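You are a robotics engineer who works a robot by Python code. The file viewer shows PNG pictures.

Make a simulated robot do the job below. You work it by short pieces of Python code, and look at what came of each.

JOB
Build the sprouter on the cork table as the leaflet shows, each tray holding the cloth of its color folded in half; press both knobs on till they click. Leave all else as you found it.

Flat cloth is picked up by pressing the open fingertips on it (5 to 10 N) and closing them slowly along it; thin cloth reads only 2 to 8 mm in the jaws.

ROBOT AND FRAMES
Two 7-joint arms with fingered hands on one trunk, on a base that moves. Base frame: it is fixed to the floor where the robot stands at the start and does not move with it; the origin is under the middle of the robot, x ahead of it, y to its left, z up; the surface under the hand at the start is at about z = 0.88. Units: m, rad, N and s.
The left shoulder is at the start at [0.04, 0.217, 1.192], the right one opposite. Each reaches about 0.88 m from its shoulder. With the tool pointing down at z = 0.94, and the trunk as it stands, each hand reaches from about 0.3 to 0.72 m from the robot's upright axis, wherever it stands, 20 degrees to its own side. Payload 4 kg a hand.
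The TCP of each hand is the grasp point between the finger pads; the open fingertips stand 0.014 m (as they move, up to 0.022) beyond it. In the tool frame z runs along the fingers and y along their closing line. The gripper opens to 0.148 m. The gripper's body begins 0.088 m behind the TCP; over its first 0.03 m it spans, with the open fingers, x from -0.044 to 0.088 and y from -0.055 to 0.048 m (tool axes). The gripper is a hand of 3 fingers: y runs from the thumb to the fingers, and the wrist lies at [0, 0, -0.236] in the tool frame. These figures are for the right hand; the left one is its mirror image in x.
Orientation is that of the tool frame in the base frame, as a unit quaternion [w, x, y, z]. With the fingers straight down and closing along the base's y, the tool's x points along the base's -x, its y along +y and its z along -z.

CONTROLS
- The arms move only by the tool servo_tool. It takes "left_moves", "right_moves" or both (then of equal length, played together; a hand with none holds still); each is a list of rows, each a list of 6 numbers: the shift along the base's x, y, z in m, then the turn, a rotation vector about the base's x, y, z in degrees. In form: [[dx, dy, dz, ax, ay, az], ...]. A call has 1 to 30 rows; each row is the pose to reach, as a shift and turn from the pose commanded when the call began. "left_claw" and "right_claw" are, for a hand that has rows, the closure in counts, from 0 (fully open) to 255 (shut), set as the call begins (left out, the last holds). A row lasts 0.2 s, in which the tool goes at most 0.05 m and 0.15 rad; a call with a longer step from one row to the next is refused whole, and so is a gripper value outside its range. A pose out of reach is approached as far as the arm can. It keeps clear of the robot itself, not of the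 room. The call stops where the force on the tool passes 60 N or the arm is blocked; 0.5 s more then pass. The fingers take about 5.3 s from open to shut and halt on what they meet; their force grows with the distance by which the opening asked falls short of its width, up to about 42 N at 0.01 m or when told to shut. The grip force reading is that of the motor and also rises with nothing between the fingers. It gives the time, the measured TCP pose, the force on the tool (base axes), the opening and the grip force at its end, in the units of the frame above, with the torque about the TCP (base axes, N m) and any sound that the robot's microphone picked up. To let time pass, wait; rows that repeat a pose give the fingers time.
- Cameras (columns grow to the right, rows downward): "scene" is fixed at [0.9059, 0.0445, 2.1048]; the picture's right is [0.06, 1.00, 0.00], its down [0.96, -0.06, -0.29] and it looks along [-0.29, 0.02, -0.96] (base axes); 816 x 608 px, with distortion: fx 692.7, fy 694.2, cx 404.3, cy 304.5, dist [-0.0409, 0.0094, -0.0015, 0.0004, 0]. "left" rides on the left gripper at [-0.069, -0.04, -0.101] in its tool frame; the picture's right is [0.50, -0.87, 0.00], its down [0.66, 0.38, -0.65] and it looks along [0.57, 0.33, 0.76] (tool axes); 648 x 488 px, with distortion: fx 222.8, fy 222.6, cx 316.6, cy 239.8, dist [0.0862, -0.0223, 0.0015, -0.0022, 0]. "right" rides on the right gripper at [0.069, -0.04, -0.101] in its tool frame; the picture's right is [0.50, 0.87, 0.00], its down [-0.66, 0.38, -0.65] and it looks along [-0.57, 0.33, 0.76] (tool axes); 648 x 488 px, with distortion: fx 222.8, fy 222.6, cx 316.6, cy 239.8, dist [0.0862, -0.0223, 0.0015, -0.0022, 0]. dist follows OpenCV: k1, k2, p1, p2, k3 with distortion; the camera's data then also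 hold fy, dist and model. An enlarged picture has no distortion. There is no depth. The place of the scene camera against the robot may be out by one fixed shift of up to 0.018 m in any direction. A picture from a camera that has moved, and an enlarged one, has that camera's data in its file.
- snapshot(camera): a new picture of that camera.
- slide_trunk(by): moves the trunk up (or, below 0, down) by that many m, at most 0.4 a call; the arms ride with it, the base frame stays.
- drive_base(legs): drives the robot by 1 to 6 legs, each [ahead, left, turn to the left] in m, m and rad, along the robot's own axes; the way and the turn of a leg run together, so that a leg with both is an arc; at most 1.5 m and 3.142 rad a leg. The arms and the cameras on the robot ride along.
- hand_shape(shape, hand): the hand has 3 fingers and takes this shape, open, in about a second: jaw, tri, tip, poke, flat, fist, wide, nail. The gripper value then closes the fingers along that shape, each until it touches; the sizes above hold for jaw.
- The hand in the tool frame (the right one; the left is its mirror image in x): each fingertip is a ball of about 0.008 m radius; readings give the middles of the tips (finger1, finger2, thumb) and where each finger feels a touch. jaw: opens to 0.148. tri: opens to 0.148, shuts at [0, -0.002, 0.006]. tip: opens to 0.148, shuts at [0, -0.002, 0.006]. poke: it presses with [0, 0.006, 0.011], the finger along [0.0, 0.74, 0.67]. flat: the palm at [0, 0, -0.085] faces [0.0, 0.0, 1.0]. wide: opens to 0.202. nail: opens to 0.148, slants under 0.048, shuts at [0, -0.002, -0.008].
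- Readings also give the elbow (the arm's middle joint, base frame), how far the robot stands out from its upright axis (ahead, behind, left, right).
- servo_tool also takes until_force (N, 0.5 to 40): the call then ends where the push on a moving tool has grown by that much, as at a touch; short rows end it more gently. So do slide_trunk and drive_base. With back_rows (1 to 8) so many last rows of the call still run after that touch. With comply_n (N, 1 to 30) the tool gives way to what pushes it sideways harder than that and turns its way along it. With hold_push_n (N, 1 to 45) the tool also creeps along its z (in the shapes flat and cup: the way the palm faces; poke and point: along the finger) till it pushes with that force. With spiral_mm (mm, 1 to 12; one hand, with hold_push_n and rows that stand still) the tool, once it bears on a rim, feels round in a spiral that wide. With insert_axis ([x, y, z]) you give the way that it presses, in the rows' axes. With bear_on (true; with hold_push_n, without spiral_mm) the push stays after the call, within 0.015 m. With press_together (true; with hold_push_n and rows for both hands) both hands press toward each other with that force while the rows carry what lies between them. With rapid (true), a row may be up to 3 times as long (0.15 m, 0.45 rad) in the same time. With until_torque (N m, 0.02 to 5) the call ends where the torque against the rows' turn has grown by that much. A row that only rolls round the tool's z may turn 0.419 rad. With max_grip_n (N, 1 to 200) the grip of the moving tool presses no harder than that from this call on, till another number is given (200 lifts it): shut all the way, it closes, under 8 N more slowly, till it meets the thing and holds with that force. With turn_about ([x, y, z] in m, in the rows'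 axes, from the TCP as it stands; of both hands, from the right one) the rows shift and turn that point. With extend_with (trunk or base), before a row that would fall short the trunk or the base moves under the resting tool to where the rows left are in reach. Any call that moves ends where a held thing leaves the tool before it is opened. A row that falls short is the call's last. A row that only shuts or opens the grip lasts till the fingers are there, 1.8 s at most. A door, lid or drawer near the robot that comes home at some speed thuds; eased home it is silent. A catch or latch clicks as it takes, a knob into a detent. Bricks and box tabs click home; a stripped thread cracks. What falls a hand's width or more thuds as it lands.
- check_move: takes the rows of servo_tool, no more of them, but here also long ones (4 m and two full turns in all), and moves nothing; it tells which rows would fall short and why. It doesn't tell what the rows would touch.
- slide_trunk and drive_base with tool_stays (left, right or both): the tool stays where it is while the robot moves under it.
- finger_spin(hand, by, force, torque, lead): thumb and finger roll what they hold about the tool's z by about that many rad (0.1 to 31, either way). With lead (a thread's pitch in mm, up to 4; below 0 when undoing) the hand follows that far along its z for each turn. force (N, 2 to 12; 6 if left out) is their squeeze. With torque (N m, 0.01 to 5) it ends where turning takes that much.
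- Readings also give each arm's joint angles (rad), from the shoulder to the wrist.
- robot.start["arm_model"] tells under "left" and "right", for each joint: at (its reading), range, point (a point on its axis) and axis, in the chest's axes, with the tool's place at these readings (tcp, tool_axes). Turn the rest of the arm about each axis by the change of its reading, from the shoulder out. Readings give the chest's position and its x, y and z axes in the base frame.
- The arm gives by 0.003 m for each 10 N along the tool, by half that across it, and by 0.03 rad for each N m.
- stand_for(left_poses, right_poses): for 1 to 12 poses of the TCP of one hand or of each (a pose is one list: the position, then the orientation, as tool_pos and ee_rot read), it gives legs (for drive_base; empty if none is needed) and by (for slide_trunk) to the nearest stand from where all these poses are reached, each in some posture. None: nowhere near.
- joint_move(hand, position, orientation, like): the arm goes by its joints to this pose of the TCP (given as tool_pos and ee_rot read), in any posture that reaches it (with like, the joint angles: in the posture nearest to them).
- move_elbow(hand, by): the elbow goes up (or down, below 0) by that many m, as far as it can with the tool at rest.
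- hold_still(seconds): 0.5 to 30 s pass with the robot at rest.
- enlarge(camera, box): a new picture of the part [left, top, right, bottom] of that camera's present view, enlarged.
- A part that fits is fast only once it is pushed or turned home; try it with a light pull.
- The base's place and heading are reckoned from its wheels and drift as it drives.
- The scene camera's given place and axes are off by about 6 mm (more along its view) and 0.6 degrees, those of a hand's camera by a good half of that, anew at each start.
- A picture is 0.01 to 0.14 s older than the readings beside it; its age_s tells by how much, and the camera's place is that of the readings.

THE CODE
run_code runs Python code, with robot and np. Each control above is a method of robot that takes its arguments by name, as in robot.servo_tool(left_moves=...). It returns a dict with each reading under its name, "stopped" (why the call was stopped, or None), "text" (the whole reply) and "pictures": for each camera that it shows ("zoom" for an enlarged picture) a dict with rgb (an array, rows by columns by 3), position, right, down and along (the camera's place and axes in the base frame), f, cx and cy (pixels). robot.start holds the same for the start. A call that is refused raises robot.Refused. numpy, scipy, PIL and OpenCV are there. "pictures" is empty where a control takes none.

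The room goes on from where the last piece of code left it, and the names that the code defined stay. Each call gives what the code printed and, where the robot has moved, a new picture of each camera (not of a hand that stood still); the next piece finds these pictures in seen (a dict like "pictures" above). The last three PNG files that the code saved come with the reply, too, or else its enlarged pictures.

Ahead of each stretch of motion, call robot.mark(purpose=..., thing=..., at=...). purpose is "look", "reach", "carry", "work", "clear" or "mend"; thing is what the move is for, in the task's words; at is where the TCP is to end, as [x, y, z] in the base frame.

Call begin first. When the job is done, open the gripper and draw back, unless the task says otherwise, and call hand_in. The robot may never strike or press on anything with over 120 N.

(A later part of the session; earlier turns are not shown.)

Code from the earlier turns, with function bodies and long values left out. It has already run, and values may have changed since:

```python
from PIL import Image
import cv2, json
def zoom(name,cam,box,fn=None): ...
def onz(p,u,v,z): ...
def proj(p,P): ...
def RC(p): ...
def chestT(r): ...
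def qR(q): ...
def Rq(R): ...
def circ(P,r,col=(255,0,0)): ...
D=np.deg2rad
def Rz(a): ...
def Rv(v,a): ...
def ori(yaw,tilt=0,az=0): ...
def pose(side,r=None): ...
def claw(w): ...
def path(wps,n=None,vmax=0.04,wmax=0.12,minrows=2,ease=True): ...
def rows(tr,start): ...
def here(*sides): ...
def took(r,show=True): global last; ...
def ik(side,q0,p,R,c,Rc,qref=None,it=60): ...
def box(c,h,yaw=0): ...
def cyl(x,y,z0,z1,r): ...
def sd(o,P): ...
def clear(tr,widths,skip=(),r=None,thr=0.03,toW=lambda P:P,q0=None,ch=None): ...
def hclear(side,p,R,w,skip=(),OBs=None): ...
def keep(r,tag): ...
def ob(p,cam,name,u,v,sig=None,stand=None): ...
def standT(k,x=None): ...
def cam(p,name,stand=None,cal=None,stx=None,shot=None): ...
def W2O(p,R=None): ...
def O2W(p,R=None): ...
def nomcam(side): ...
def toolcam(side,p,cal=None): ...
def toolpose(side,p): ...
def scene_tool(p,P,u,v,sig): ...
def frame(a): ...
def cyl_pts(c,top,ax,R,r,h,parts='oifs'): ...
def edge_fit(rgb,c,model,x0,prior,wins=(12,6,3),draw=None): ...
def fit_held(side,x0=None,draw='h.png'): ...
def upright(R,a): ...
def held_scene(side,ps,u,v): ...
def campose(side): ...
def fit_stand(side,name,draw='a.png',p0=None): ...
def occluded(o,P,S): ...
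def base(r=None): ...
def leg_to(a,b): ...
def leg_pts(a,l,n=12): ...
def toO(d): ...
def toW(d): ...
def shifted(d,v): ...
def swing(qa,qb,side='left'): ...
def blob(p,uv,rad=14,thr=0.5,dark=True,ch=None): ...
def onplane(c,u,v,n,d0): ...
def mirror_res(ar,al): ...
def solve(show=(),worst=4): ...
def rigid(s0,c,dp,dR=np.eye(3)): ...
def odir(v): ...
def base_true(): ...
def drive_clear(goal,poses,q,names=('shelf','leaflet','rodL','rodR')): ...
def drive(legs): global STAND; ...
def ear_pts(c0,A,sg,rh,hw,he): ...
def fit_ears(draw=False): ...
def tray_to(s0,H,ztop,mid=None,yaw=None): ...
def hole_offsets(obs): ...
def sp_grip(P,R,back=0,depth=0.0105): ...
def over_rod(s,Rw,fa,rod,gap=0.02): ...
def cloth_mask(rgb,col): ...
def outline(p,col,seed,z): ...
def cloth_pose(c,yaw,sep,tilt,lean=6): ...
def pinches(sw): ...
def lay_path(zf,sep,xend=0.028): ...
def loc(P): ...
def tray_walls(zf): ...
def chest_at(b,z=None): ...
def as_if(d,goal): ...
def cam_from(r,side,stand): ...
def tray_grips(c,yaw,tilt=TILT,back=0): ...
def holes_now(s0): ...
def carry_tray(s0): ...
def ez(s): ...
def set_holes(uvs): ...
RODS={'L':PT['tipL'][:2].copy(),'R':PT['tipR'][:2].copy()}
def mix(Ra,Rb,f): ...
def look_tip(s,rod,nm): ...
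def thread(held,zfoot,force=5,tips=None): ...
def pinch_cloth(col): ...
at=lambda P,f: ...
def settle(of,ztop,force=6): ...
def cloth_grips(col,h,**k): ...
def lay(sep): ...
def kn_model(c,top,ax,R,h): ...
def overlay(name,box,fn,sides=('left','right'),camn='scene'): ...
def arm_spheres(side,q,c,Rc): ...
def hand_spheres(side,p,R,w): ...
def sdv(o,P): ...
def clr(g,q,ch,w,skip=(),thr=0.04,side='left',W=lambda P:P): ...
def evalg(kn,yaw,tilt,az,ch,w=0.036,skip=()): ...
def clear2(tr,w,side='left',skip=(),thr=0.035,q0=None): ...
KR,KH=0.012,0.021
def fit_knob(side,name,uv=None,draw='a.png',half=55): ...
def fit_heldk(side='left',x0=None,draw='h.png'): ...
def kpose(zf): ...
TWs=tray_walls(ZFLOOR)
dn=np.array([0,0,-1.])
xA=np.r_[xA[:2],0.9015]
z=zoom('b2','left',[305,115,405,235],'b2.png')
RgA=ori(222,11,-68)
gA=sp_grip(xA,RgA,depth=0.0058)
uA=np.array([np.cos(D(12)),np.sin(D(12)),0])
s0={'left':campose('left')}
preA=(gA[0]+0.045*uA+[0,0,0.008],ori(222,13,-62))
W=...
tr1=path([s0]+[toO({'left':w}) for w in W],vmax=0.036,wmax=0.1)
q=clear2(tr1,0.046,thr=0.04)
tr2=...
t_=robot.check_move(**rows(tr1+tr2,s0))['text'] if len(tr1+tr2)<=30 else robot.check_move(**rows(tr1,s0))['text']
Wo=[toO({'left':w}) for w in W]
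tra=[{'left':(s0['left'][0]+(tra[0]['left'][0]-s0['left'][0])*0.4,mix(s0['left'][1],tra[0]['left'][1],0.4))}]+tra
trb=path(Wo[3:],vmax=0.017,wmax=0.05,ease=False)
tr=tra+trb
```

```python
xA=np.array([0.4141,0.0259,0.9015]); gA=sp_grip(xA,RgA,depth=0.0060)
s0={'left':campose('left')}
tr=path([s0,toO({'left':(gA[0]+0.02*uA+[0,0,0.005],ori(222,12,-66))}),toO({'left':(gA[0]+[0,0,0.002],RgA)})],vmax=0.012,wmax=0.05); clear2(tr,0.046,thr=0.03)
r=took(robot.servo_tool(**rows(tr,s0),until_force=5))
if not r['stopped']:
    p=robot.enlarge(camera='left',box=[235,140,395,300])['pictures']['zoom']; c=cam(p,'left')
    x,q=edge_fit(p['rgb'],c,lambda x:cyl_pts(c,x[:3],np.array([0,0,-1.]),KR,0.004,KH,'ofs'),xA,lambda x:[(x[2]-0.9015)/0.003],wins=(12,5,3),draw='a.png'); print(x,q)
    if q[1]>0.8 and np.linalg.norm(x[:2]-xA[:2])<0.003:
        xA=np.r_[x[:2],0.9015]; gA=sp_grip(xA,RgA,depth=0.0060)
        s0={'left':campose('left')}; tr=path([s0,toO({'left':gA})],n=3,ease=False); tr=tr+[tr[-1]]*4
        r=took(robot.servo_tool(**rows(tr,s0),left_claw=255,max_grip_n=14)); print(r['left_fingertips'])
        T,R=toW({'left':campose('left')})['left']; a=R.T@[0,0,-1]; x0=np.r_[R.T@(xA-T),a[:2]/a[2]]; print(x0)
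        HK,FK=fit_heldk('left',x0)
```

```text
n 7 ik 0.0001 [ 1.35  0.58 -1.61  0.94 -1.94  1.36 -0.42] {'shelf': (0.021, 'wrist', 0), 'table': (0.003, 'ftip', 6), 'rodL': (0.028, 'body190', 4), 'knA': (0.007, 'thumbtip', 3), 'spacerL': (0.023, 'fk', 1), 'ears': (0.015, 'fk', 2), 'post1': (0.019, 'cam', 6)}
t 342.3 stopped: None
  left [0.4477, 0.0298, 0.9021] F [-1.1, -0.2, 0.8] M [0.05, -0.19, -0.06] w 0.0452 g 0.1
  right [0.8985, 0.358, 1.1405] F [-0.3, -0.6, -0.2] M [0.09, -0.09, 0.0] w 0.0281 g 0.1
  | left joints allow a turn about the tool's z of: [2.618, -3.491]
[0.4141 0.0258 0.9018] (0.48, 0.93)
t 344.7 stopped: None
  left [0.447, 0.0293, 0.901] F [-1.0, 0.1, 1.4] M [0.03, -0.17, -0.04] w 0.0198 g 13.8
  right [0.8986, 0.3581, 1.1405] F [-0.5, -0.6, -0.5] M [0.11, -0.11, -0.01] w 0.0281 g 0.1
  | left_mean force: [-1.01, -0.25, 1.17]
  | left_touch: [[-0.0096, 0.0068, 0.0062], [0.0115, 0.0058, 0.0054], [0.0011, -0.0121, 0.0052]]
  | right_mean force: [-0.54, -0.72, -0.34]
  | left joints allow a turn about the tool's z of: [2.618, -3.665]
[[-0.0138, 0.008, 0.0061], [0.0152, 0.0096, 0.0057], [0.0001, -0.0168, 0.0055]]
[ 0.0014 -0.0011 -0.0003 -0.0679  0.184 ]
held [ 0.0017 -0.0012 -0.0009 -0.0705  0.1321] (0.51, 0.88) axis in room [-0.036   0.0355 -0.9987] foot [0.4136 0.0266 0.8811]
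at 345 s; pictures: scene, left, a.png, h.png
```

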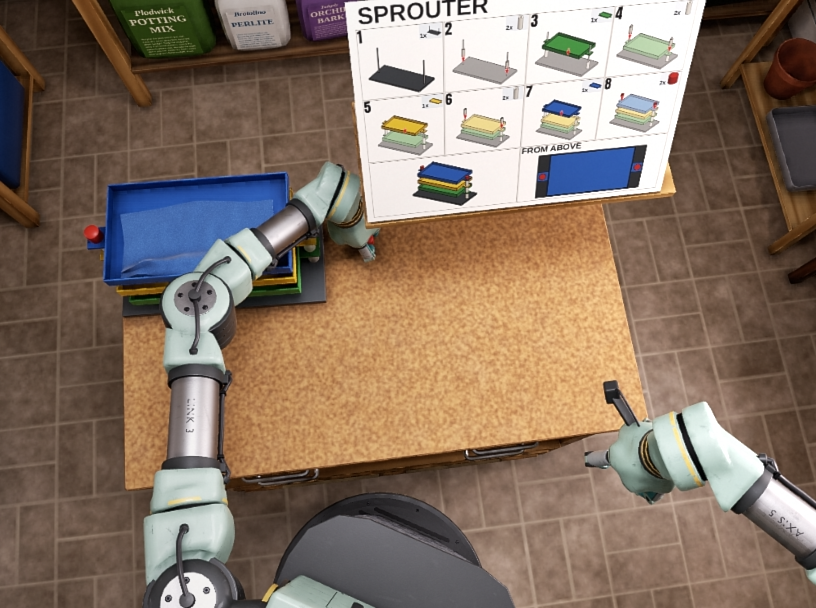

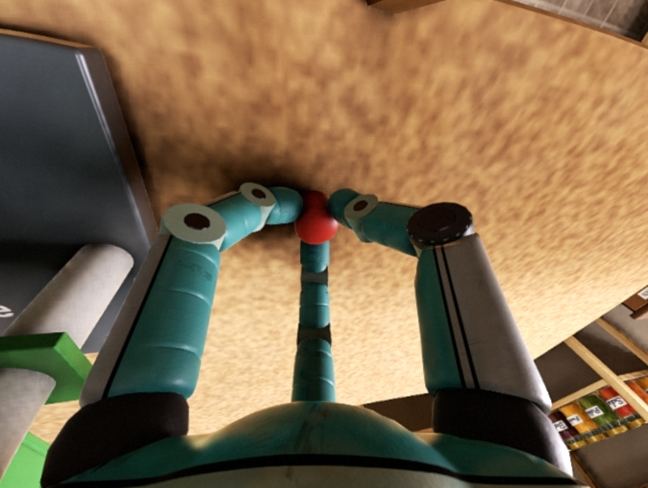

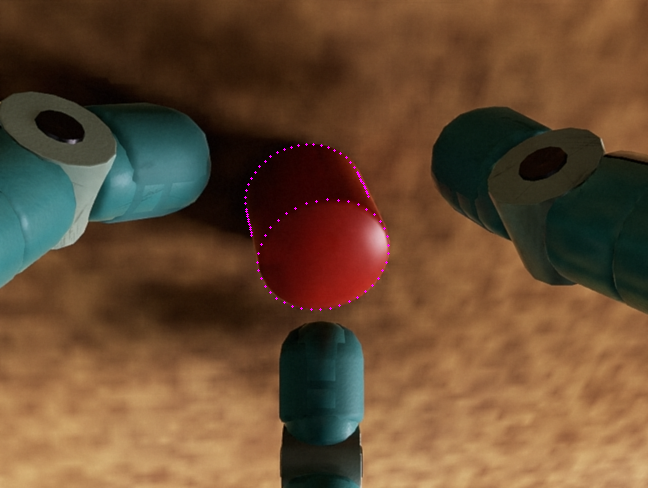

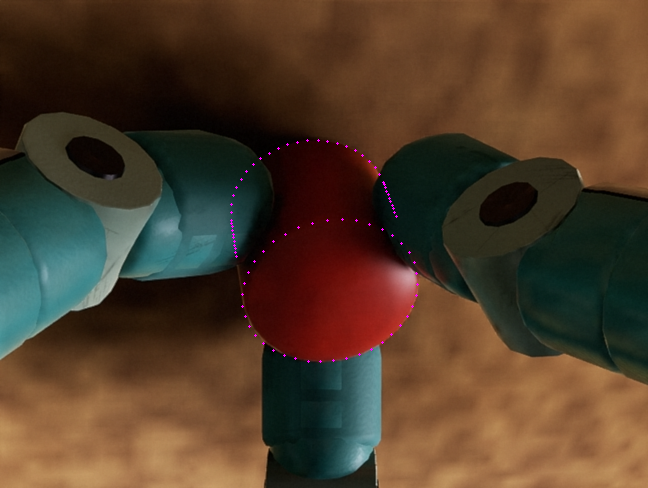

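```python
s0={'left':campose('left')}; T,R=toW(s0)['left']
hov=over_rod('left',Rz(78)@R,FK,'L',gap=0.031)
Wa=[(T+[0,0,0.0035],R),(T+[0.045,0.009,0.007],ori(222,13,-62)),(T+[0.105,0.018,0.014],ori(222,16,-54))]
Wb=[(np.array([0.605,0.015,0.96]),ori(228,15,-48)),(np.array([0.615,-0.045,1.05]),ori(252,12,-30)),(np.array([0.56,-0.08,1.125]),ori(280,10,-5)),(hov[0]+[0.035,-0.003,0.008],hov[1]),hov]
tra=[toO({'left':Wa[0]})]+path([toO({'left':w}) for w in Wa],vmax=0.02,wmax=0.05,ease=False)
trb=path([toO({'left':w}) for w in [Wa[-1]]+Wb],vmax=0.034,wmax=0.12)
tr=tra+trb[1:]
clear2(tr,0.022,skip=('knA',),thr=0.04)
t_=robot.check_move(**rows(tr,s0))['text']; print(t_.split('\n')[0])
print(np.round([O2W(x['left'][0]) for x in tr],3).tolist())
```

```text
n 24 ik 0.0002 [ 1.74  0.85 -1.57  1.41 -2.28  2.01  0.86] {'shelf': (0.022, 'wrist', 4), 'post1': (0.02, 'cam', 0), 'table': (0.007, 'ftip', 0), 'plate': (0.037, 'fk', 0), 'rodL': (0.028, 'body190', 0), 'built': (0.031, 'ftip', 23), 'spacerL': (0.024, 'palm', 1), 'ears': (0.017, 'palm', 1), 'leaflet': (0.037, 'wrist', 4)}
every row is in reach
[[0.414, 0.024, 0.904], [0.431, 0.028, 0.906], [0.449, 0.031, 0.907], [0.466, 0.034, 0.909], [0.484, 0.037, 0.91], [0.501, 0.04, 0.913], [0.519, 0.042, 0.915], [0.555, 0.036, 0.926], [0.585, 0.028, 0.94], [0.603, 0.018, 0.955], [0.608, 0.005, 0.975], [0.611, -0.012, 0.999], [0.614, -0.03, 1.025], [0.615, -0.044, 1.048], [0.612, -0.054, 1.068], [0.602, -0.065, 1.089], [0.587, -0.073, 1.108], [0.57, -0.079, 1.121], [0.553, -0.08, 1.127], [0.53, -0.08, 1.13], [0.503, -0.079, 1.132], [0.476, -0.078, 1.133], [0.453, -0.076, 1.127], [0.445, -0.075, 1.125]]
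at 345 s; pictures: scene
```

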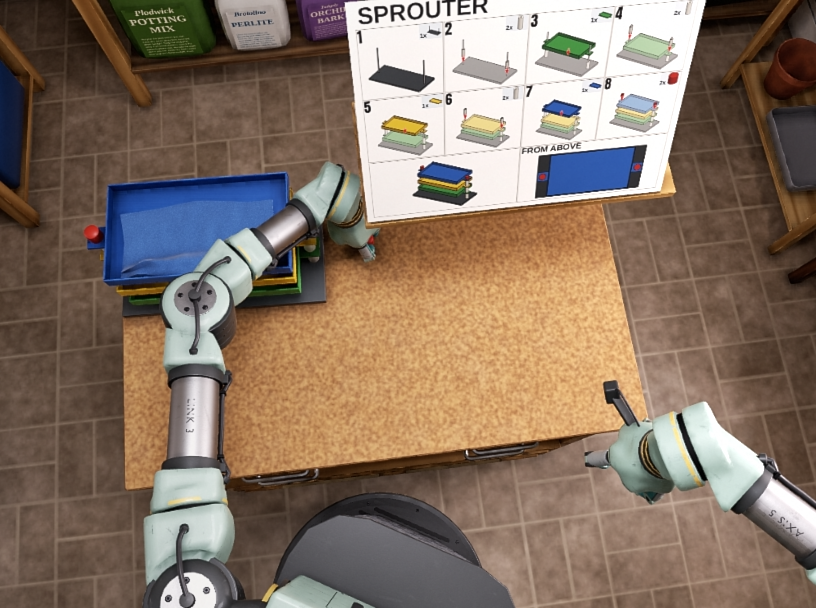

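```python
robot.mark(purpose='carry',thing='red knob to the rod',at=list(map(float,W2O(hov[0]))))
r=took(robot.servo_tool(**rows(tr,s0))); print(r['left_fingertips'])
HK,FK=fit_heldk('left',HK)
p=robot.snapshot(camera='left')['pictures']['left']; P=np.r_[RODS['L'],1.0743]; uv=proj(cam(p,'left'),P)
z=zoom('b2','left',[int(uv[0]-16),int(uv[1]-16),int(uv[0]+16),int(uv[1]+16)],'b2.png'); c=cam(z,'left'); print(proj(c,P))
zs=zoom('b1','scene',[275,185,330,240],'b1.png'); cs=cam(zs,'scene')
T,R=toW({'left':campose('left')})['left']; top=T+R@HK[:3]; ax=R@FK[1]
im=zs['rgb'].copy()
for q_ in proj(cs,cyl_pts(cs,top,ax,KR,0.004,KH,'ofs')[0]): cv2.circle(im,(int(round(q_[0])),int(round(q_[1]))),1,(255,255,0),-1)
cv2.circle(im,tuple(int(round(a)) for a in proj(cs,P)),2,(255,0,255),-1); Image.fromarray(im).save('b1.png')
```

```text
t 351.1 stopped: None
  left [0.4758, -0.0705, 1.125] F [-0.9, -0.6, 0.0] M [0.08, -0.15, -0.04] w 0.0195 g 14.1
  right [0.8983, 0.3578, 1.1404] F [-0.8, -0.2, -0.3] M [0.02, -0.16, 0.0] w 0.0281 g 0.1
  | left_touch: [[-0.0095, 0.0064, 0.0071], [0.011, 0.0059, 0.0065], [0.0012, -0.0118, 0.0052]]
  | left joints allow a turn about the tool's z of: [4.014, -2.443]
[[-0.0138, 0.008, 0.0061], [0.0152, 0.0096, 0.0057], [0.0001, -0.0168, 0.0055]]
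held [ 0.0015 -0.0012 -0.0007 -0.0527  0.1447] (0.49, 0.9) axis in room [ 0.0055  0.0202 -0.9998] foot [ 0.4431 -0.0733  1.1049]
[324.3708 243.1973]
at 351 s; pictures: scene, left, h.png, b2.png, b1.png
```

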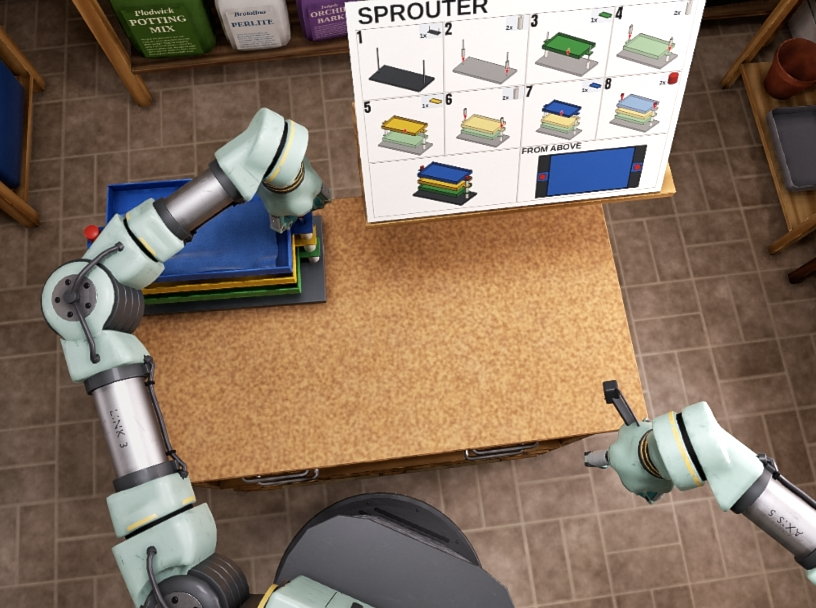

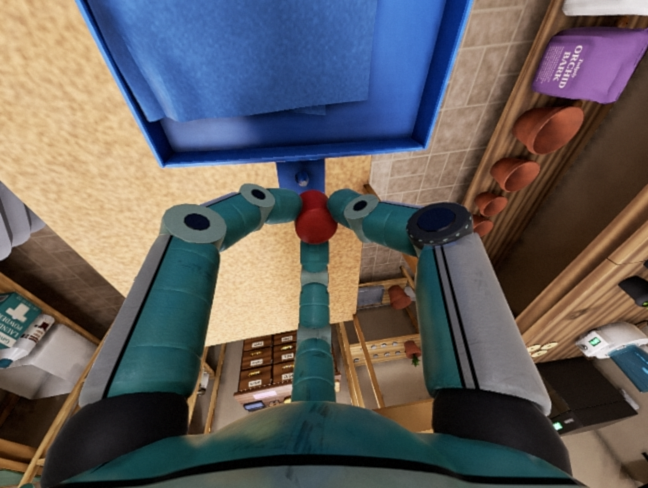

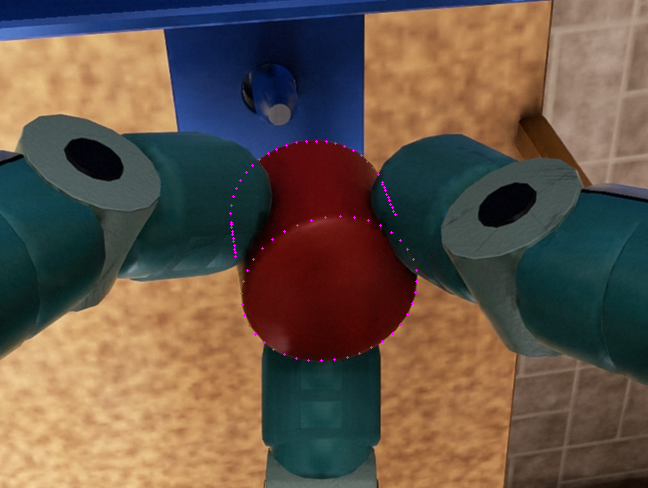

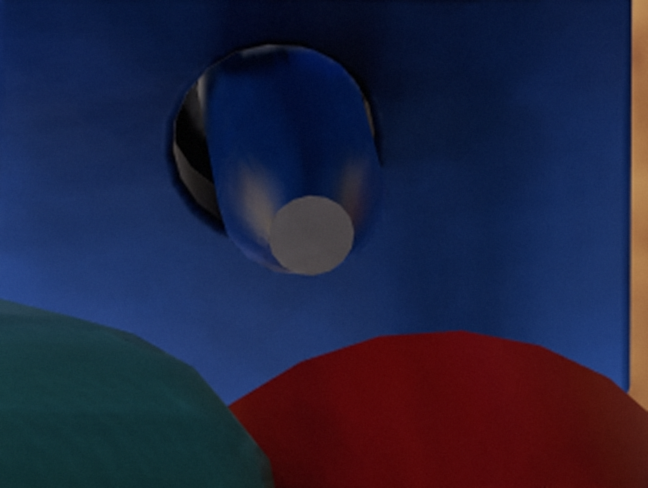

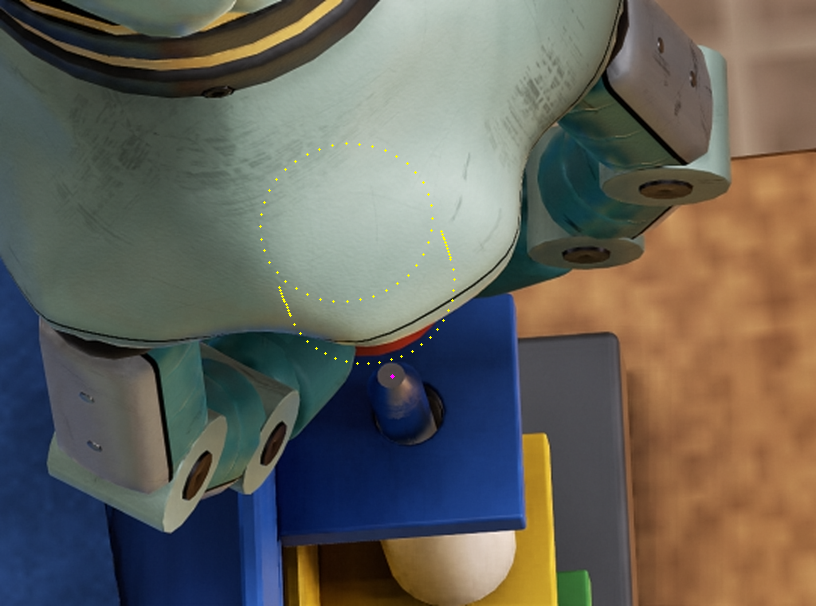

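```python
tipL=onz(c,312,235.5,1.0743); print(tipL,tipL[:2]-RODS['L'])
tipL=tipL+[0.0003,0,0]
s0={'left':campose('left')}; Ru=upright(s0['left'][1],FK[1]); tO=W2O(tipL)
print([hclear('left',*O2W(*kpose(1.0626-0.002)['left']),w,OBs=TWs) for w in(0.02,0.028)])
tr=path([s0,kpose(1.090),kpose(1.079)],vmax=0.007,wmax=0.03,ease=False)+path([kpose(1.079),kpose(1.060)],vmax=0.003,ease=False)
robot.mark(purpose='carry',thing='red knob onto the rod',at=list(map(float,kpose(1.0626)['left'][0])))
if np.linalg.norm(tipL[:2]-RODS['L'])<0.003:
    r=took(robot.servo_tool(**rows(tr,s0),until_force=4)); print(r['left_fingertips'])
    HK2,FK2=fit_heldk('left',HK)
```

```text
[ 0.4443 -0.0745  1.0743] [ 0.0006 -0.0004]
[(0.0022, 'sideL', 'ftip'), (0.0001, 'sideL', 'ftip')]
t 354.2 stopped: stopped in row 11 (left hand): the force on the tool changed by as much as was asked; the commanded pose now lies on the row's line, as far along as the tool got
  left [0.4776, -0.0709, 1.0842] F [-1.5, 0.9, 1.1] M [0.04, -0.13, 0.02] w 0.0195 g 14.0
  right [0.8981, 0.3582, 1.1402] F [-0.4, -0.8, 0.5] M [0.13, -0.09, 0.0] w 0.0281 g 0.0
  | left_touch: [[-0.0121, 0.0067, 0.0057], [0.0109, 0.0064, 0.0055], [0.0019, -0.0117, 0.005]]
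  | left joints allow a turn about the tool's z of: [4.014, -2.443]
  | stopped in row 11 (left hand): the force on the tool changed by as much as was asked; the commanded pose now lies on the row's line, as far along as the tool got
[[-0.0138, 0.008, 0.0061], [0.0152, 0.0096, 0.0057], [0.0001, -0.0168, 0.0055]]
held [ 0.0019 -0.001  -0.0004 -0.0427  0.1238] (0.32, 0.91) axis in room [-0.0165  0.0031 -0.9999] foot [ 0.4445 -0.0736  1.0637]
at 354 s; pictures: scene, left, h.png
```

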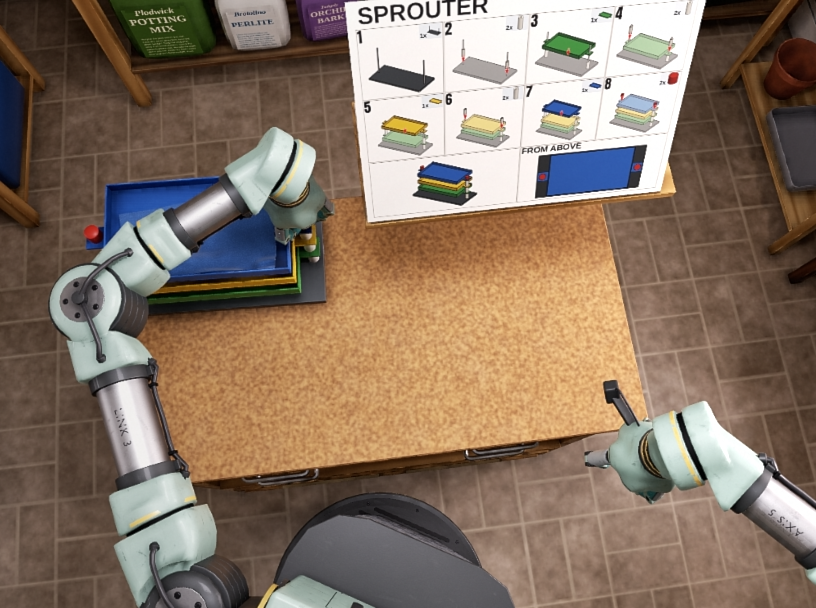

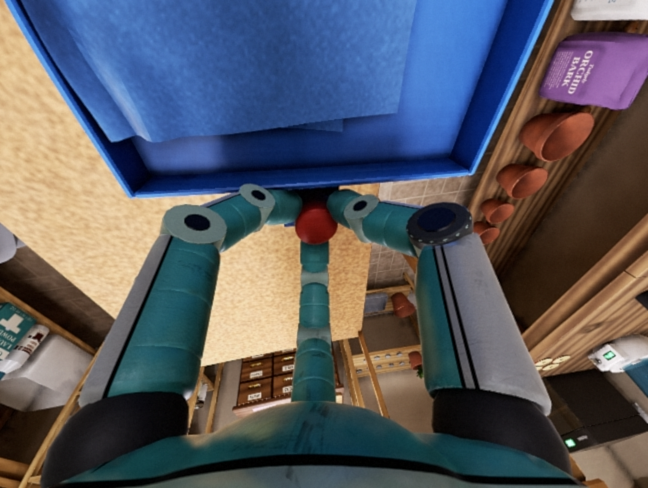

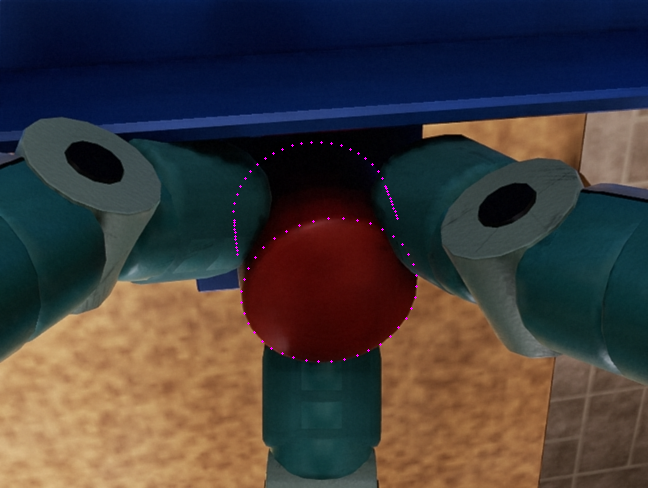

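```python
s0={'left':campose('left')}; p0,R0_=s0['left']; tz=R0_[:,2]; dpush=(dn+tz*(tz@dn))/2
lat=odir([-0.0001,0.0005,0])
st=[p0+lat*min(1,i/2)+dn*0.002*i for i in range(1,4)]+[p0+lat+dn*0.006+dpush*0.0015*i for i in range(1,6)]
tr=[s0]+[{'left':(p_,R0_)} for p_ in st]
robot.mark(purpose='work',thing='press the red knob on till it clicks',at=list(map(float,p0+dn*0.003)))
r=took(robot.servo_tool(**rows(tr,s0),left_claw=255,max_grip_n=32,until_force=28)); print(r['left_fingertips'],r.get('left_touch'),st[-1])
HK2,FK2=fit_heldk('left',HK2)
```

```text
t 356.5 stopped: None
  left [0.4777, -0.0708, 1.0825] F [-0.9, -2.1, 21.5] M [-0.09, -0.29, 0.08] w 0.0213 g 32.2
  right [0.9, 0.3582, 1.1407] F [-0.5, -0.7, 0.2] M [0.11, -0.1, 0.0] w 0.0281 g 0.0
  | left_touch: [[-0.0097, 0.0062, 0.0053], [0.0108, 0.0065, 0.0059], [0.001, -0.0118, 0.0035]]
  | left joints allow a turn about the tool's z of: [4.014, -2.269]
[[-0.0129, 0.0079, 0.005], [0.0148, 0.0082, 0.005], [-0.0006, -0.0165, 0.003]] [[-0.0097, 0.0062, 0.0053], [0.0108, 0.0065, 0.0059], [0.001, -0.0118, 0.0035]] [ 0.4774 -0.0704  1.0706]
held [ 0.0024 -0.0007 -0.0016 -0.0396  0.099 ] (0.51, 0.96) axis in room [-0.0483 -0.0107 -0.9988] foot [ 0.4441 -0.073   1.0633]
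at 357 s; pictures: scene, h.png
```

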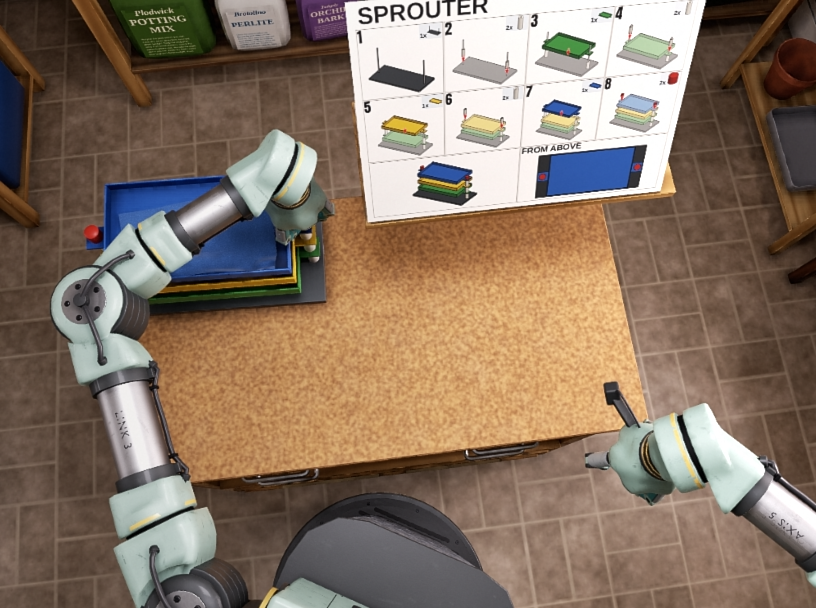

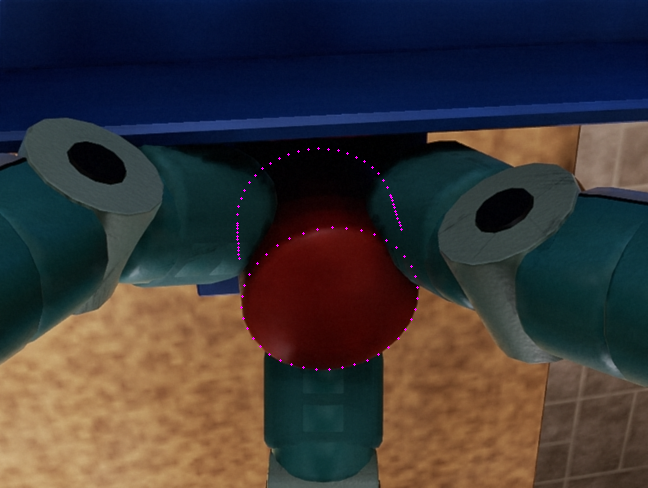

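```python
rw=[[*map(float,dpush*0.0012*i+odir([0,-0.0001*i,0])),0,0,0] for i in range(1,6)]
r=took(robot.servo_tool(left_moves=rw,until_force=16)); print(r['left_fingertips'],r.get('left_touch'))
HK2,FK2=fit_heldk('left',HK2)
```

```text
t 357.9 stopped: None
  left [0.4779, -0.0706, 1.082] F [0.0, -2.7, 31.1] M [-0.2, -0.43, 0.13] w 0.0216 g 31.8
  right [0.9007, 0.3585, 1.1408] F [-0.5, -0.7, 0.2] M [0.12, -0.1, 0.0] w 0.0281 g 0.0
  | left_touch: [[-0.0088, 0.0052, 0.0049], [0.0112, 0.0059, 0.0048], [0.0011, -0.0118, 0.0043]]
  | left joints allow a turn about the tool's z of: [4.014, -2.269]
[[-0.0129, 0.0079, 0.005], [0.0148, 0.0082, 0.005], [-0.0006, -0.0165, 0.003]] [[-0.0088, 0.0052, 0.0049], [0.0112, 0.0059, 0.0048], [0.0011, -0.0118, 0.0043]]
held [ 0.0023 -0.0013 -0.0022 -0.052   0.1013] (0.5, 1.0) axis in room [-0.0412 -0.0206 -0.9989] foot [ 0.4441 -0.0734  1.0636]
at 358 s; pictures: scene, h.png
```

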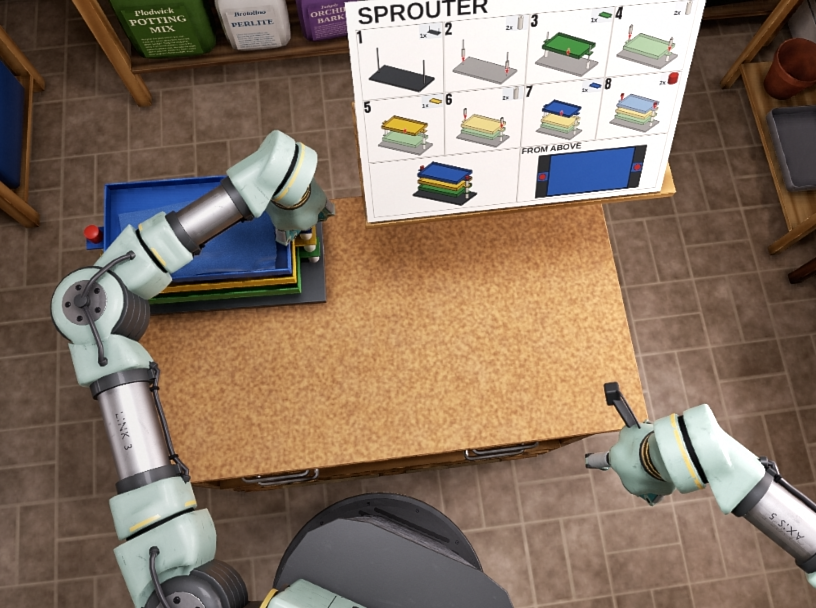

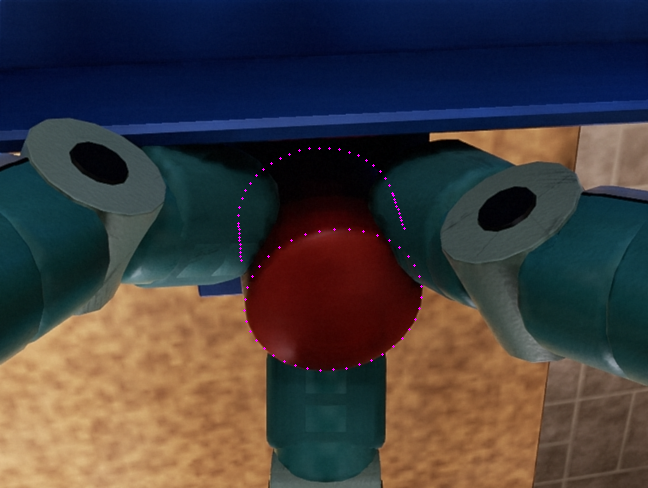

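```python
cmd=st[-1]+dpush*0.006+odir([0,-0.0005,0])          # commanded point now
rest=p0+odir([0,0.0006,-0.0003])
rw=[[*map(float,(rest-cmd)*f),0,0,0] for f in(0.3,0.6,0.85,1)]
robot.mark(purpose='mend',thing='red knob: change to a press from above',at=list(map(float,p0+[0,0,0.022])))
r=took(robot.servo_tool(left_moves=rw))
HK2,FK2=fit_heldk('left',HK2)
```

```text
t 359.0 stopped: None
  left [0.4778, -0.0709, 1.0835] F [-1.3, 0.2, 1.1] M [0.03, -0.1, -0.01] w 0.0216 g 32.2
  right [0.8982, 0.3581, 1.1405] F [-0.6, -0.6, -0.2] M [0.09, -0.12, 0.01] w 0.0281 g 0.1
  | left_touch: [[-0.0102, 0.0061, 0.0052], [0.0105, 0.0059, 0.0054], [0.0009, -0.0119, 0.0042]]
  | left joints allow a turn about the tool's z of: [4.014, -2.443]
held [ 0.0024 -0.0007 -0.001  -0.0309  0.0847] (0.53, 0.95) axis in room [-0.0594 -0.0125 -0.9982] foot [ 0.4439 -0.0733  1.0638]
at 359 s; pictures: scene, h.png
```

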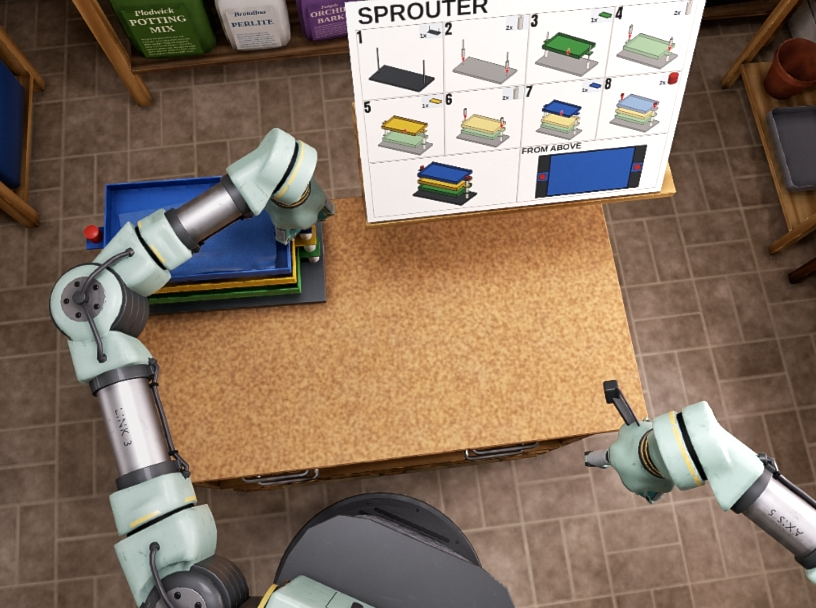

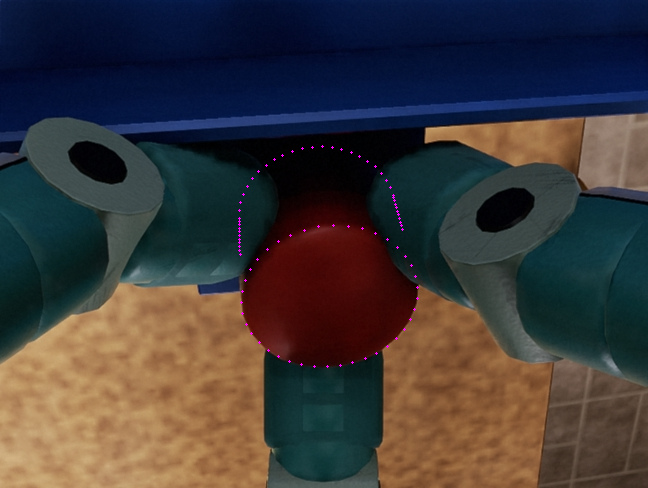

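```python
s0={'left':campose('left')}; p1,R1=s0['left']
Rup=upright(R1,np.array([0,0,1.]))
topO=W2O(np.r_[tipL[:2]+[0,0.0004],1.085])
over={'left':(topO+[0,0,0.007]-Rup@[0,0,0.015],Rup)}
w0={'left':(p1+odir([0,0.0008,0.001]),R1)}; w1={'left':(p1+odir([0,0.001,0.016]),mix(R1,Rup,0.3))}
tr=[s0,w0,w0]+path([w0,w1,over],vmax=0.008,wmax=0.05,ease=False)
print(over['left'][0]-p1); clear2(tr,0.028,skip=('built','ears','rodL','spacerL','knA'),thr=0.05)
r=took(robot.servo_tool(**rows(tr,s0),left_claw=claw(0.030)))
p=robot.enlarge(camera='left',box=[255,140,375,260])['pictures']['zoom']; c=cam(p,'left')
x,q=edge_fit(p['rgb'],c,lambda x:cyl_pts(c,x[:3],np.array([x[3],x[4],-1.]),KR,0.004,KH,'ofs'),np.r_[O2W(topO),0,0],lambda x:x[3:5]/0.1,wins=(14,8,5,3),draw='a.png'); print(x,q)
```

```text
[-0.0021  0.0007  0.0235]
 n 8 ik 0.0001 [ 1.72  0.79 -1.6   1.22 -2.2   2.06  0.71] {'shelf': (0.047, 'fk', 6)}
t 361.9 stopped: None
  left [0.4759, -0.0698, 1.1073] F [-0.6, -0.6, 0.1] M [0.1, -0.1, 0.0] w 0.0309 g 0.0
  right [0.8984, 0.3577, 1.1405] F [-1.0, -0.8, 0.0] M [0.12, -0.18, 0.0] w 0.0281 g 0.0
  | left joints allow a turn about the tool's z of: [3.84, -2.618]
[ 0.4444 -0.0736  1.0844 -0.017  -0.0144] (0.5, 0.92)
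at 362 s; pictures: scene, left, a.png
```

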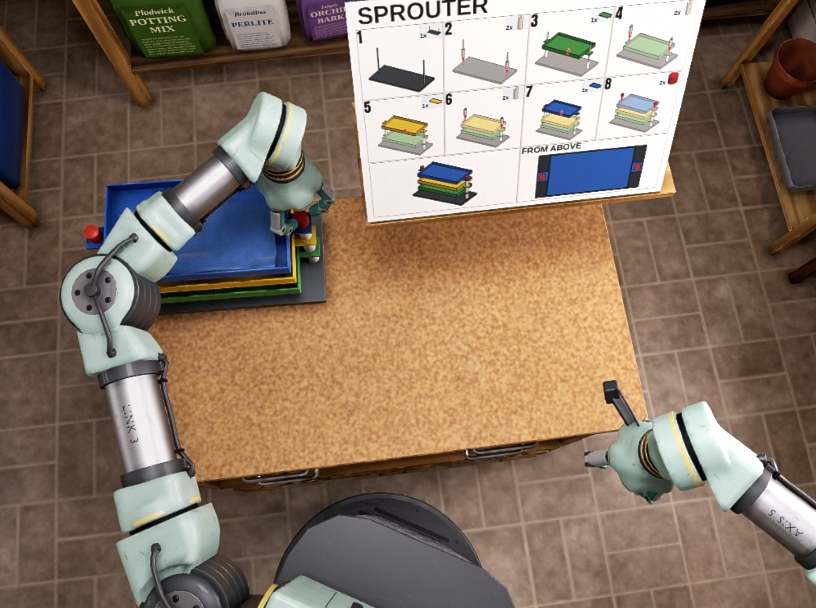

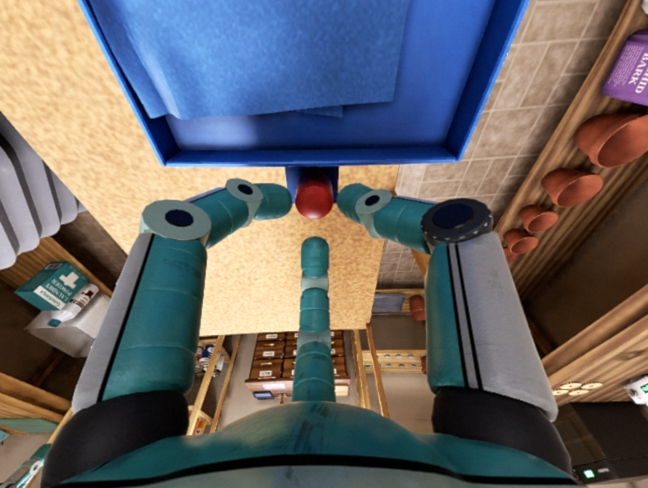

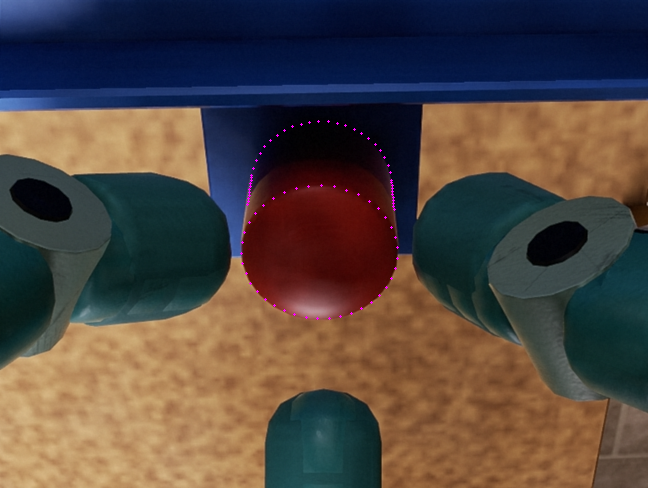

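```python
s0={'left':campose('left')}; p2,R2=s0['left']; dxy=W2O(np.r_[0.4444,-0.0739,1.085])-(p2+R2@[0,0,0.015]); dxy[2]=0; print(dxy)
zs_=[0,0,0.003,0.006]+list(np.arange(0.008,0.0225,0.002))
rw=[[0]*6]+[[float(dxy[0]),float(dxy[1]),-float(z_),0,0,0] for z_ in zs_]
robot.mark(purpose='work',thing='press the red knob on till it clicks',at=list(map(float,p2+dxy-[0,0,0.009])))
r=took(robot.servo_tool(left_moves=rw,left_claw=255,until_force=29)); print(r['left_fingertips'],r.get('left_touch'))
zoom('b2','left',[255,155,375,275],'b2.png')
```

```text
[-0.0003 -0.0002  0.    ]
t 366.8 stopped: stopped in row 13 (left hand): the force on the tool changed by as much as was asked; the commanded pose now lies on the row's line, as far along as the tool got
  left [0.4745, -0.069, 1.1029] F [-0.8, 0.2, 5.0] M [0.12, -0.18, 0.0] w 0.0 g 8.2
  right [0.8982, 0.3582, 1.1402] F [-0.2, -0.2, -0.3] M [0.01, -0.05, 0.0] w 0.0281 g 0.1
  | left joints allow a turn about the tool's z of: [3.84, -2.618]
  | heard: snap
  | stopped in row 13 (left hand): the force on the tool changed by as much as was asked; the commanded pose now lies on the row's line, as far along as the tool got
[[-0.0065, 0.0027, 0.0062], [0.0047, 0.0029, 0.0062], [0.0001, -0.0085, 0.0056]] None
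at 367 s; pictures: scene, left, b2.png
```

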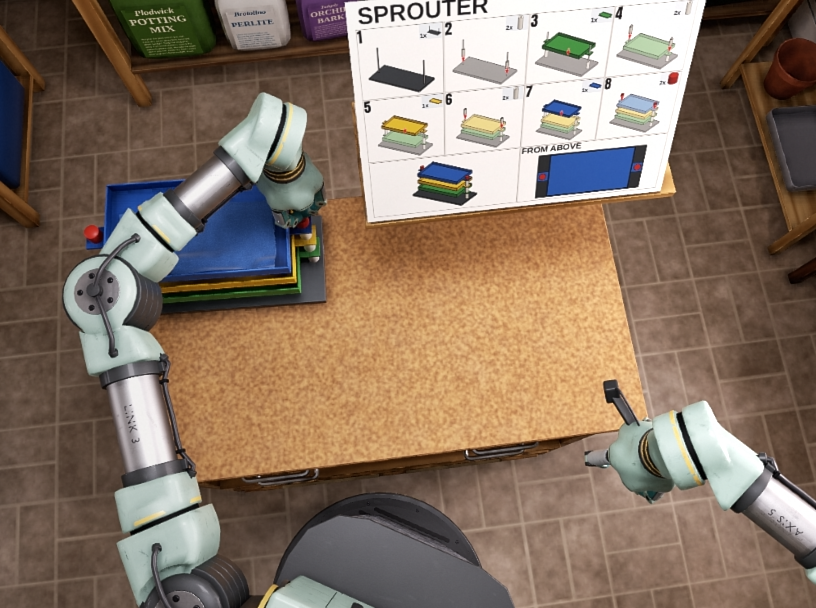

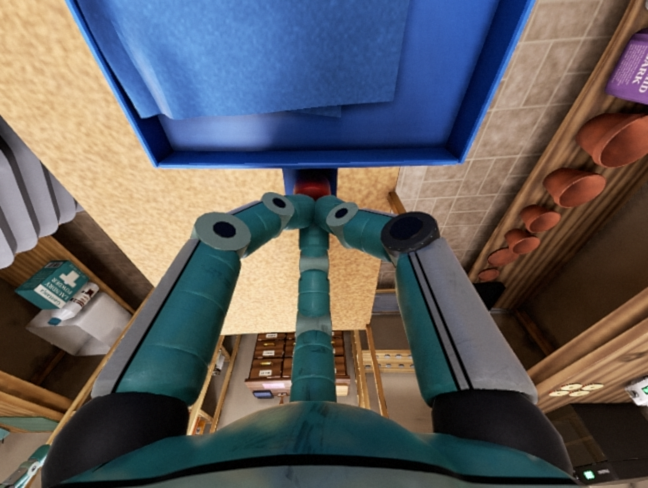

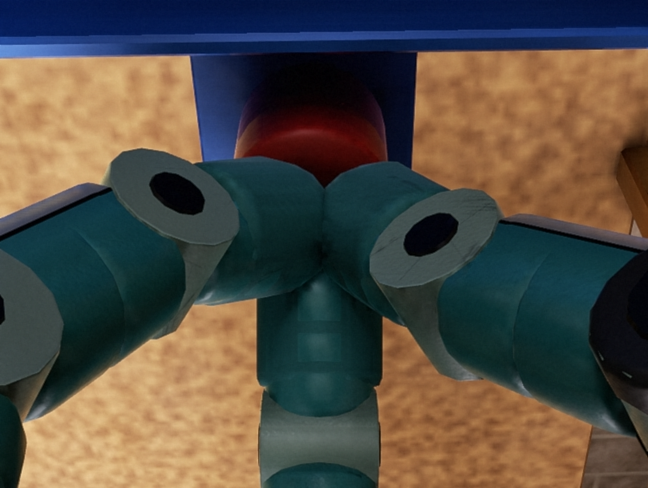

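```python
s0={'left':campose('left')}; p3,R3=s0['left']
gp_=W2O(np.r_[0.4444,-0.0735,1.0797])-Rup@[0,0,0.0055]
print([hclear('left',*O2W(gp_,Rup),w,OBs=TWs) for w in(0.02,0.029)])
upz={'left':(p3+[0,0,0.004],R3)}
tr=[upz]*6+path([upz,{'left':(np.r_[gp_[:2],1.098],Rup)},{'left':(gp_,Rup)}],vmax=0.006,ease=False)
robot.mark(purpose='work',thing='light pull on the red knob to check that it holds',at=list(map(float,gp_)))
r=took(robot.servo_tool(**rows(tr[:6],s0),left_claw=claw(0.030)))
p=robot.enlarge(camera='left',box=[255,140,375,260])['pictures']['zoom']; c=cam(p,'left')
x,q=edge_fit(p['rgb'],c,lambda x:cyl_pts(c,x[:3],np.array([x[3],x[4],-1.]),KR,0.004,KH,'ofs'),np.r_[0.4444,-0.0739,1.084,0,0],lambda x:x[3:5]/0.1,wins=(14,8,5,3),draw='a.png'); print(x,q)
if r['left_gripper_width']>0.028:
    s0={'left':campose('left')}; gp_=W2O(np.r_[x[0],x[1]+0.0003,1.0797])-Rup@[0,0,0.0055]
    tr=path([s0,{'left':(np.r_[gp_[:2],1.098],Rup)},{'left':(gp_,Rup)}],vmax=0.006,ease=False)
    r=took(robot.servo_tool(**rows(tr,s0),until_force=4))
    if not r['stopped']:
        r=took(robot.servo_tool(left_moves=[[0]*6]*3,left_claw=255,max_grip_n=20)); print(r['left_fingertips'])
```

```text
[(0.0043, 'sideL', 'ftip'), (0.002, 'sideL', 'ftip')]
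t 368.1 stopped: None
  left [0.4753, -0.0706, 1.1038] F [-0.5, -0.4, 0.3] M [0.07, -0.09, 0.0] w 0.0315 g 0.0
  right [0.8982, 0.3578, 1.1406] F [-0.4, -0.3, -0.7] M [0.04, -0.09, -0.01] w 0.0281 g 0.1
  | left_mean force: [-0.75, -0.27, 0.41]
  | right_mean force: [-0.4, -0.23, -0.73]
  | left joints allow a turn about the tool's z of: [3.84, -2.618]
[ 0.4445 -0.074   1.0832 -0.0185 -0.006 ] (0.48, 0.91)
t 369.4 stopped: None
  left [0.4754, -0.0693, 1.0856] F [-0.6, -0.5, 0.2] M [0.09, -0.08, 0.02] w 0.0312 g 0.0
  right [0.8983, 0.3577, 1.1405] F [-0.4, -0.5, -0.8] M [0.07, -0.08, -0.01] w 0.0281 g 0.1
  | left joints allow a turn about the tool's z of: [3.84, -2.618]
t 370.9 stopped: None
  left [0.4756, -0.0693, 1.0851] F [-1.5, 0.2, 0.5] M [0.01, -0.07, -0.02] w 0.0205 g 14.5
  right [0.8982, 0.3578, 1.1404] F [-0.4, -0.1, -0.7] M [0.01, -0.08, -0.01] w 0.0281 g 0.0
  | left_mean force: [-0.86, -0.34, 0.54]
  | left_touch: [[-0.0106, 0.0062, 0.0066], [0.0092, 0.0051, 0.0049], [-0.0006, -0.0122, 0.0061]]
  | right_mean force: [-0.44, -0.23, -0.72]
  | left joints allow a turn about the tool's z of: [3.84, -2.618]
[[-0.0149, 0.0088, 0.0047], [0.0132, 0.0076, 0.0054], [-0.0005, -0.0174, 0.0039]]
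at 371 s; pictures: scene, left, a.png
```

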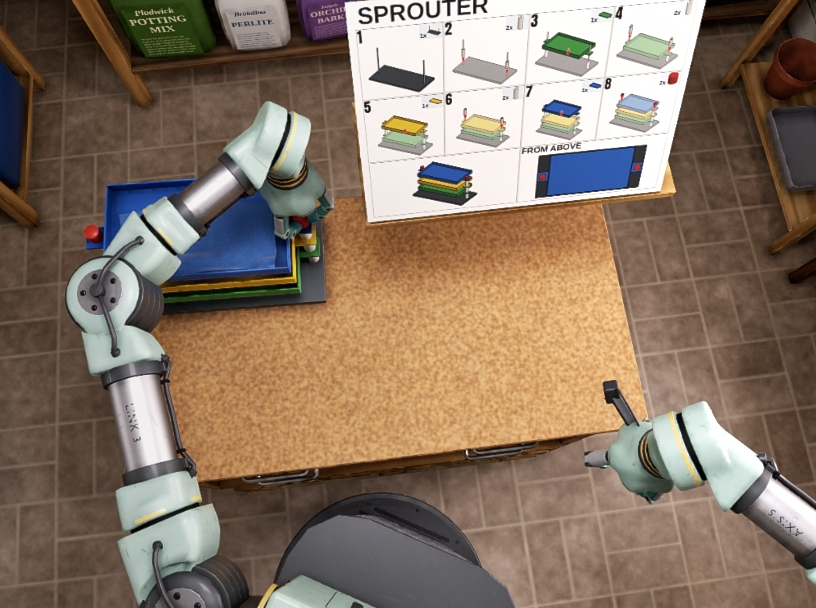

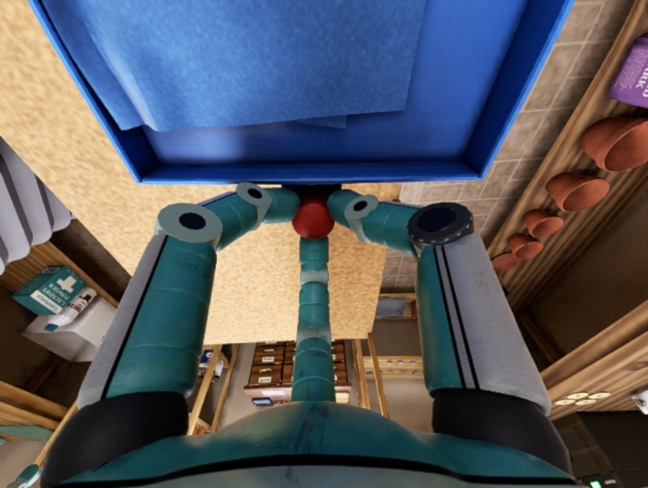

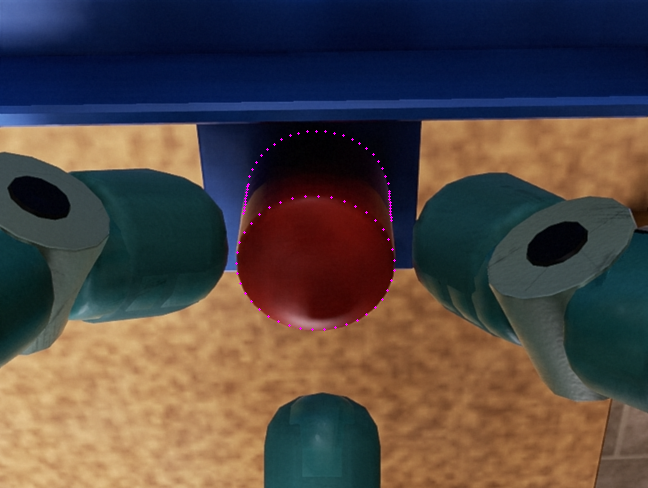

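```python
r=took(robot.servo_tool(left_moves=[[0,0,z_,0,0,0] for z_ in(0.001,0.002,0.0028,0.0028,0.0028,0.0028)])); print(r['left_fingertips'])
```

```text
t 372.1 stopped: None
  left [0.4756, -0.0695, 1.0854] F [-1.2, 0.4, -5.7] M [0.06, -0.09, -0.03] w 0.0205 g 20.1
  right [0.8978, 0.3577, 1.1404] F [-0.1, -0.2, -0.6] M [0.03, -0.03, 0.01] w 0.0281 g 0.0
  | left_mean force: [-1.2, 0.37, -4.78]
  | left_touch: [[-0.0109, 0.0058, 0.006], [0.0089, 0.0051, 0.0048], [-0.0003, -0.0121, 0.0046]]
  | right_mean force: [-0.42, -0.21, -0.72]
  | left joints allow a turn about the tool's z of: [3.84, -2.618]
[[-0.0149, 0.0088, 0.0047], [0.0132, 0.0076, 0.0054], [-0.0009, -0.0164, 0.0052]]
at 372 s; pictures: scene
```

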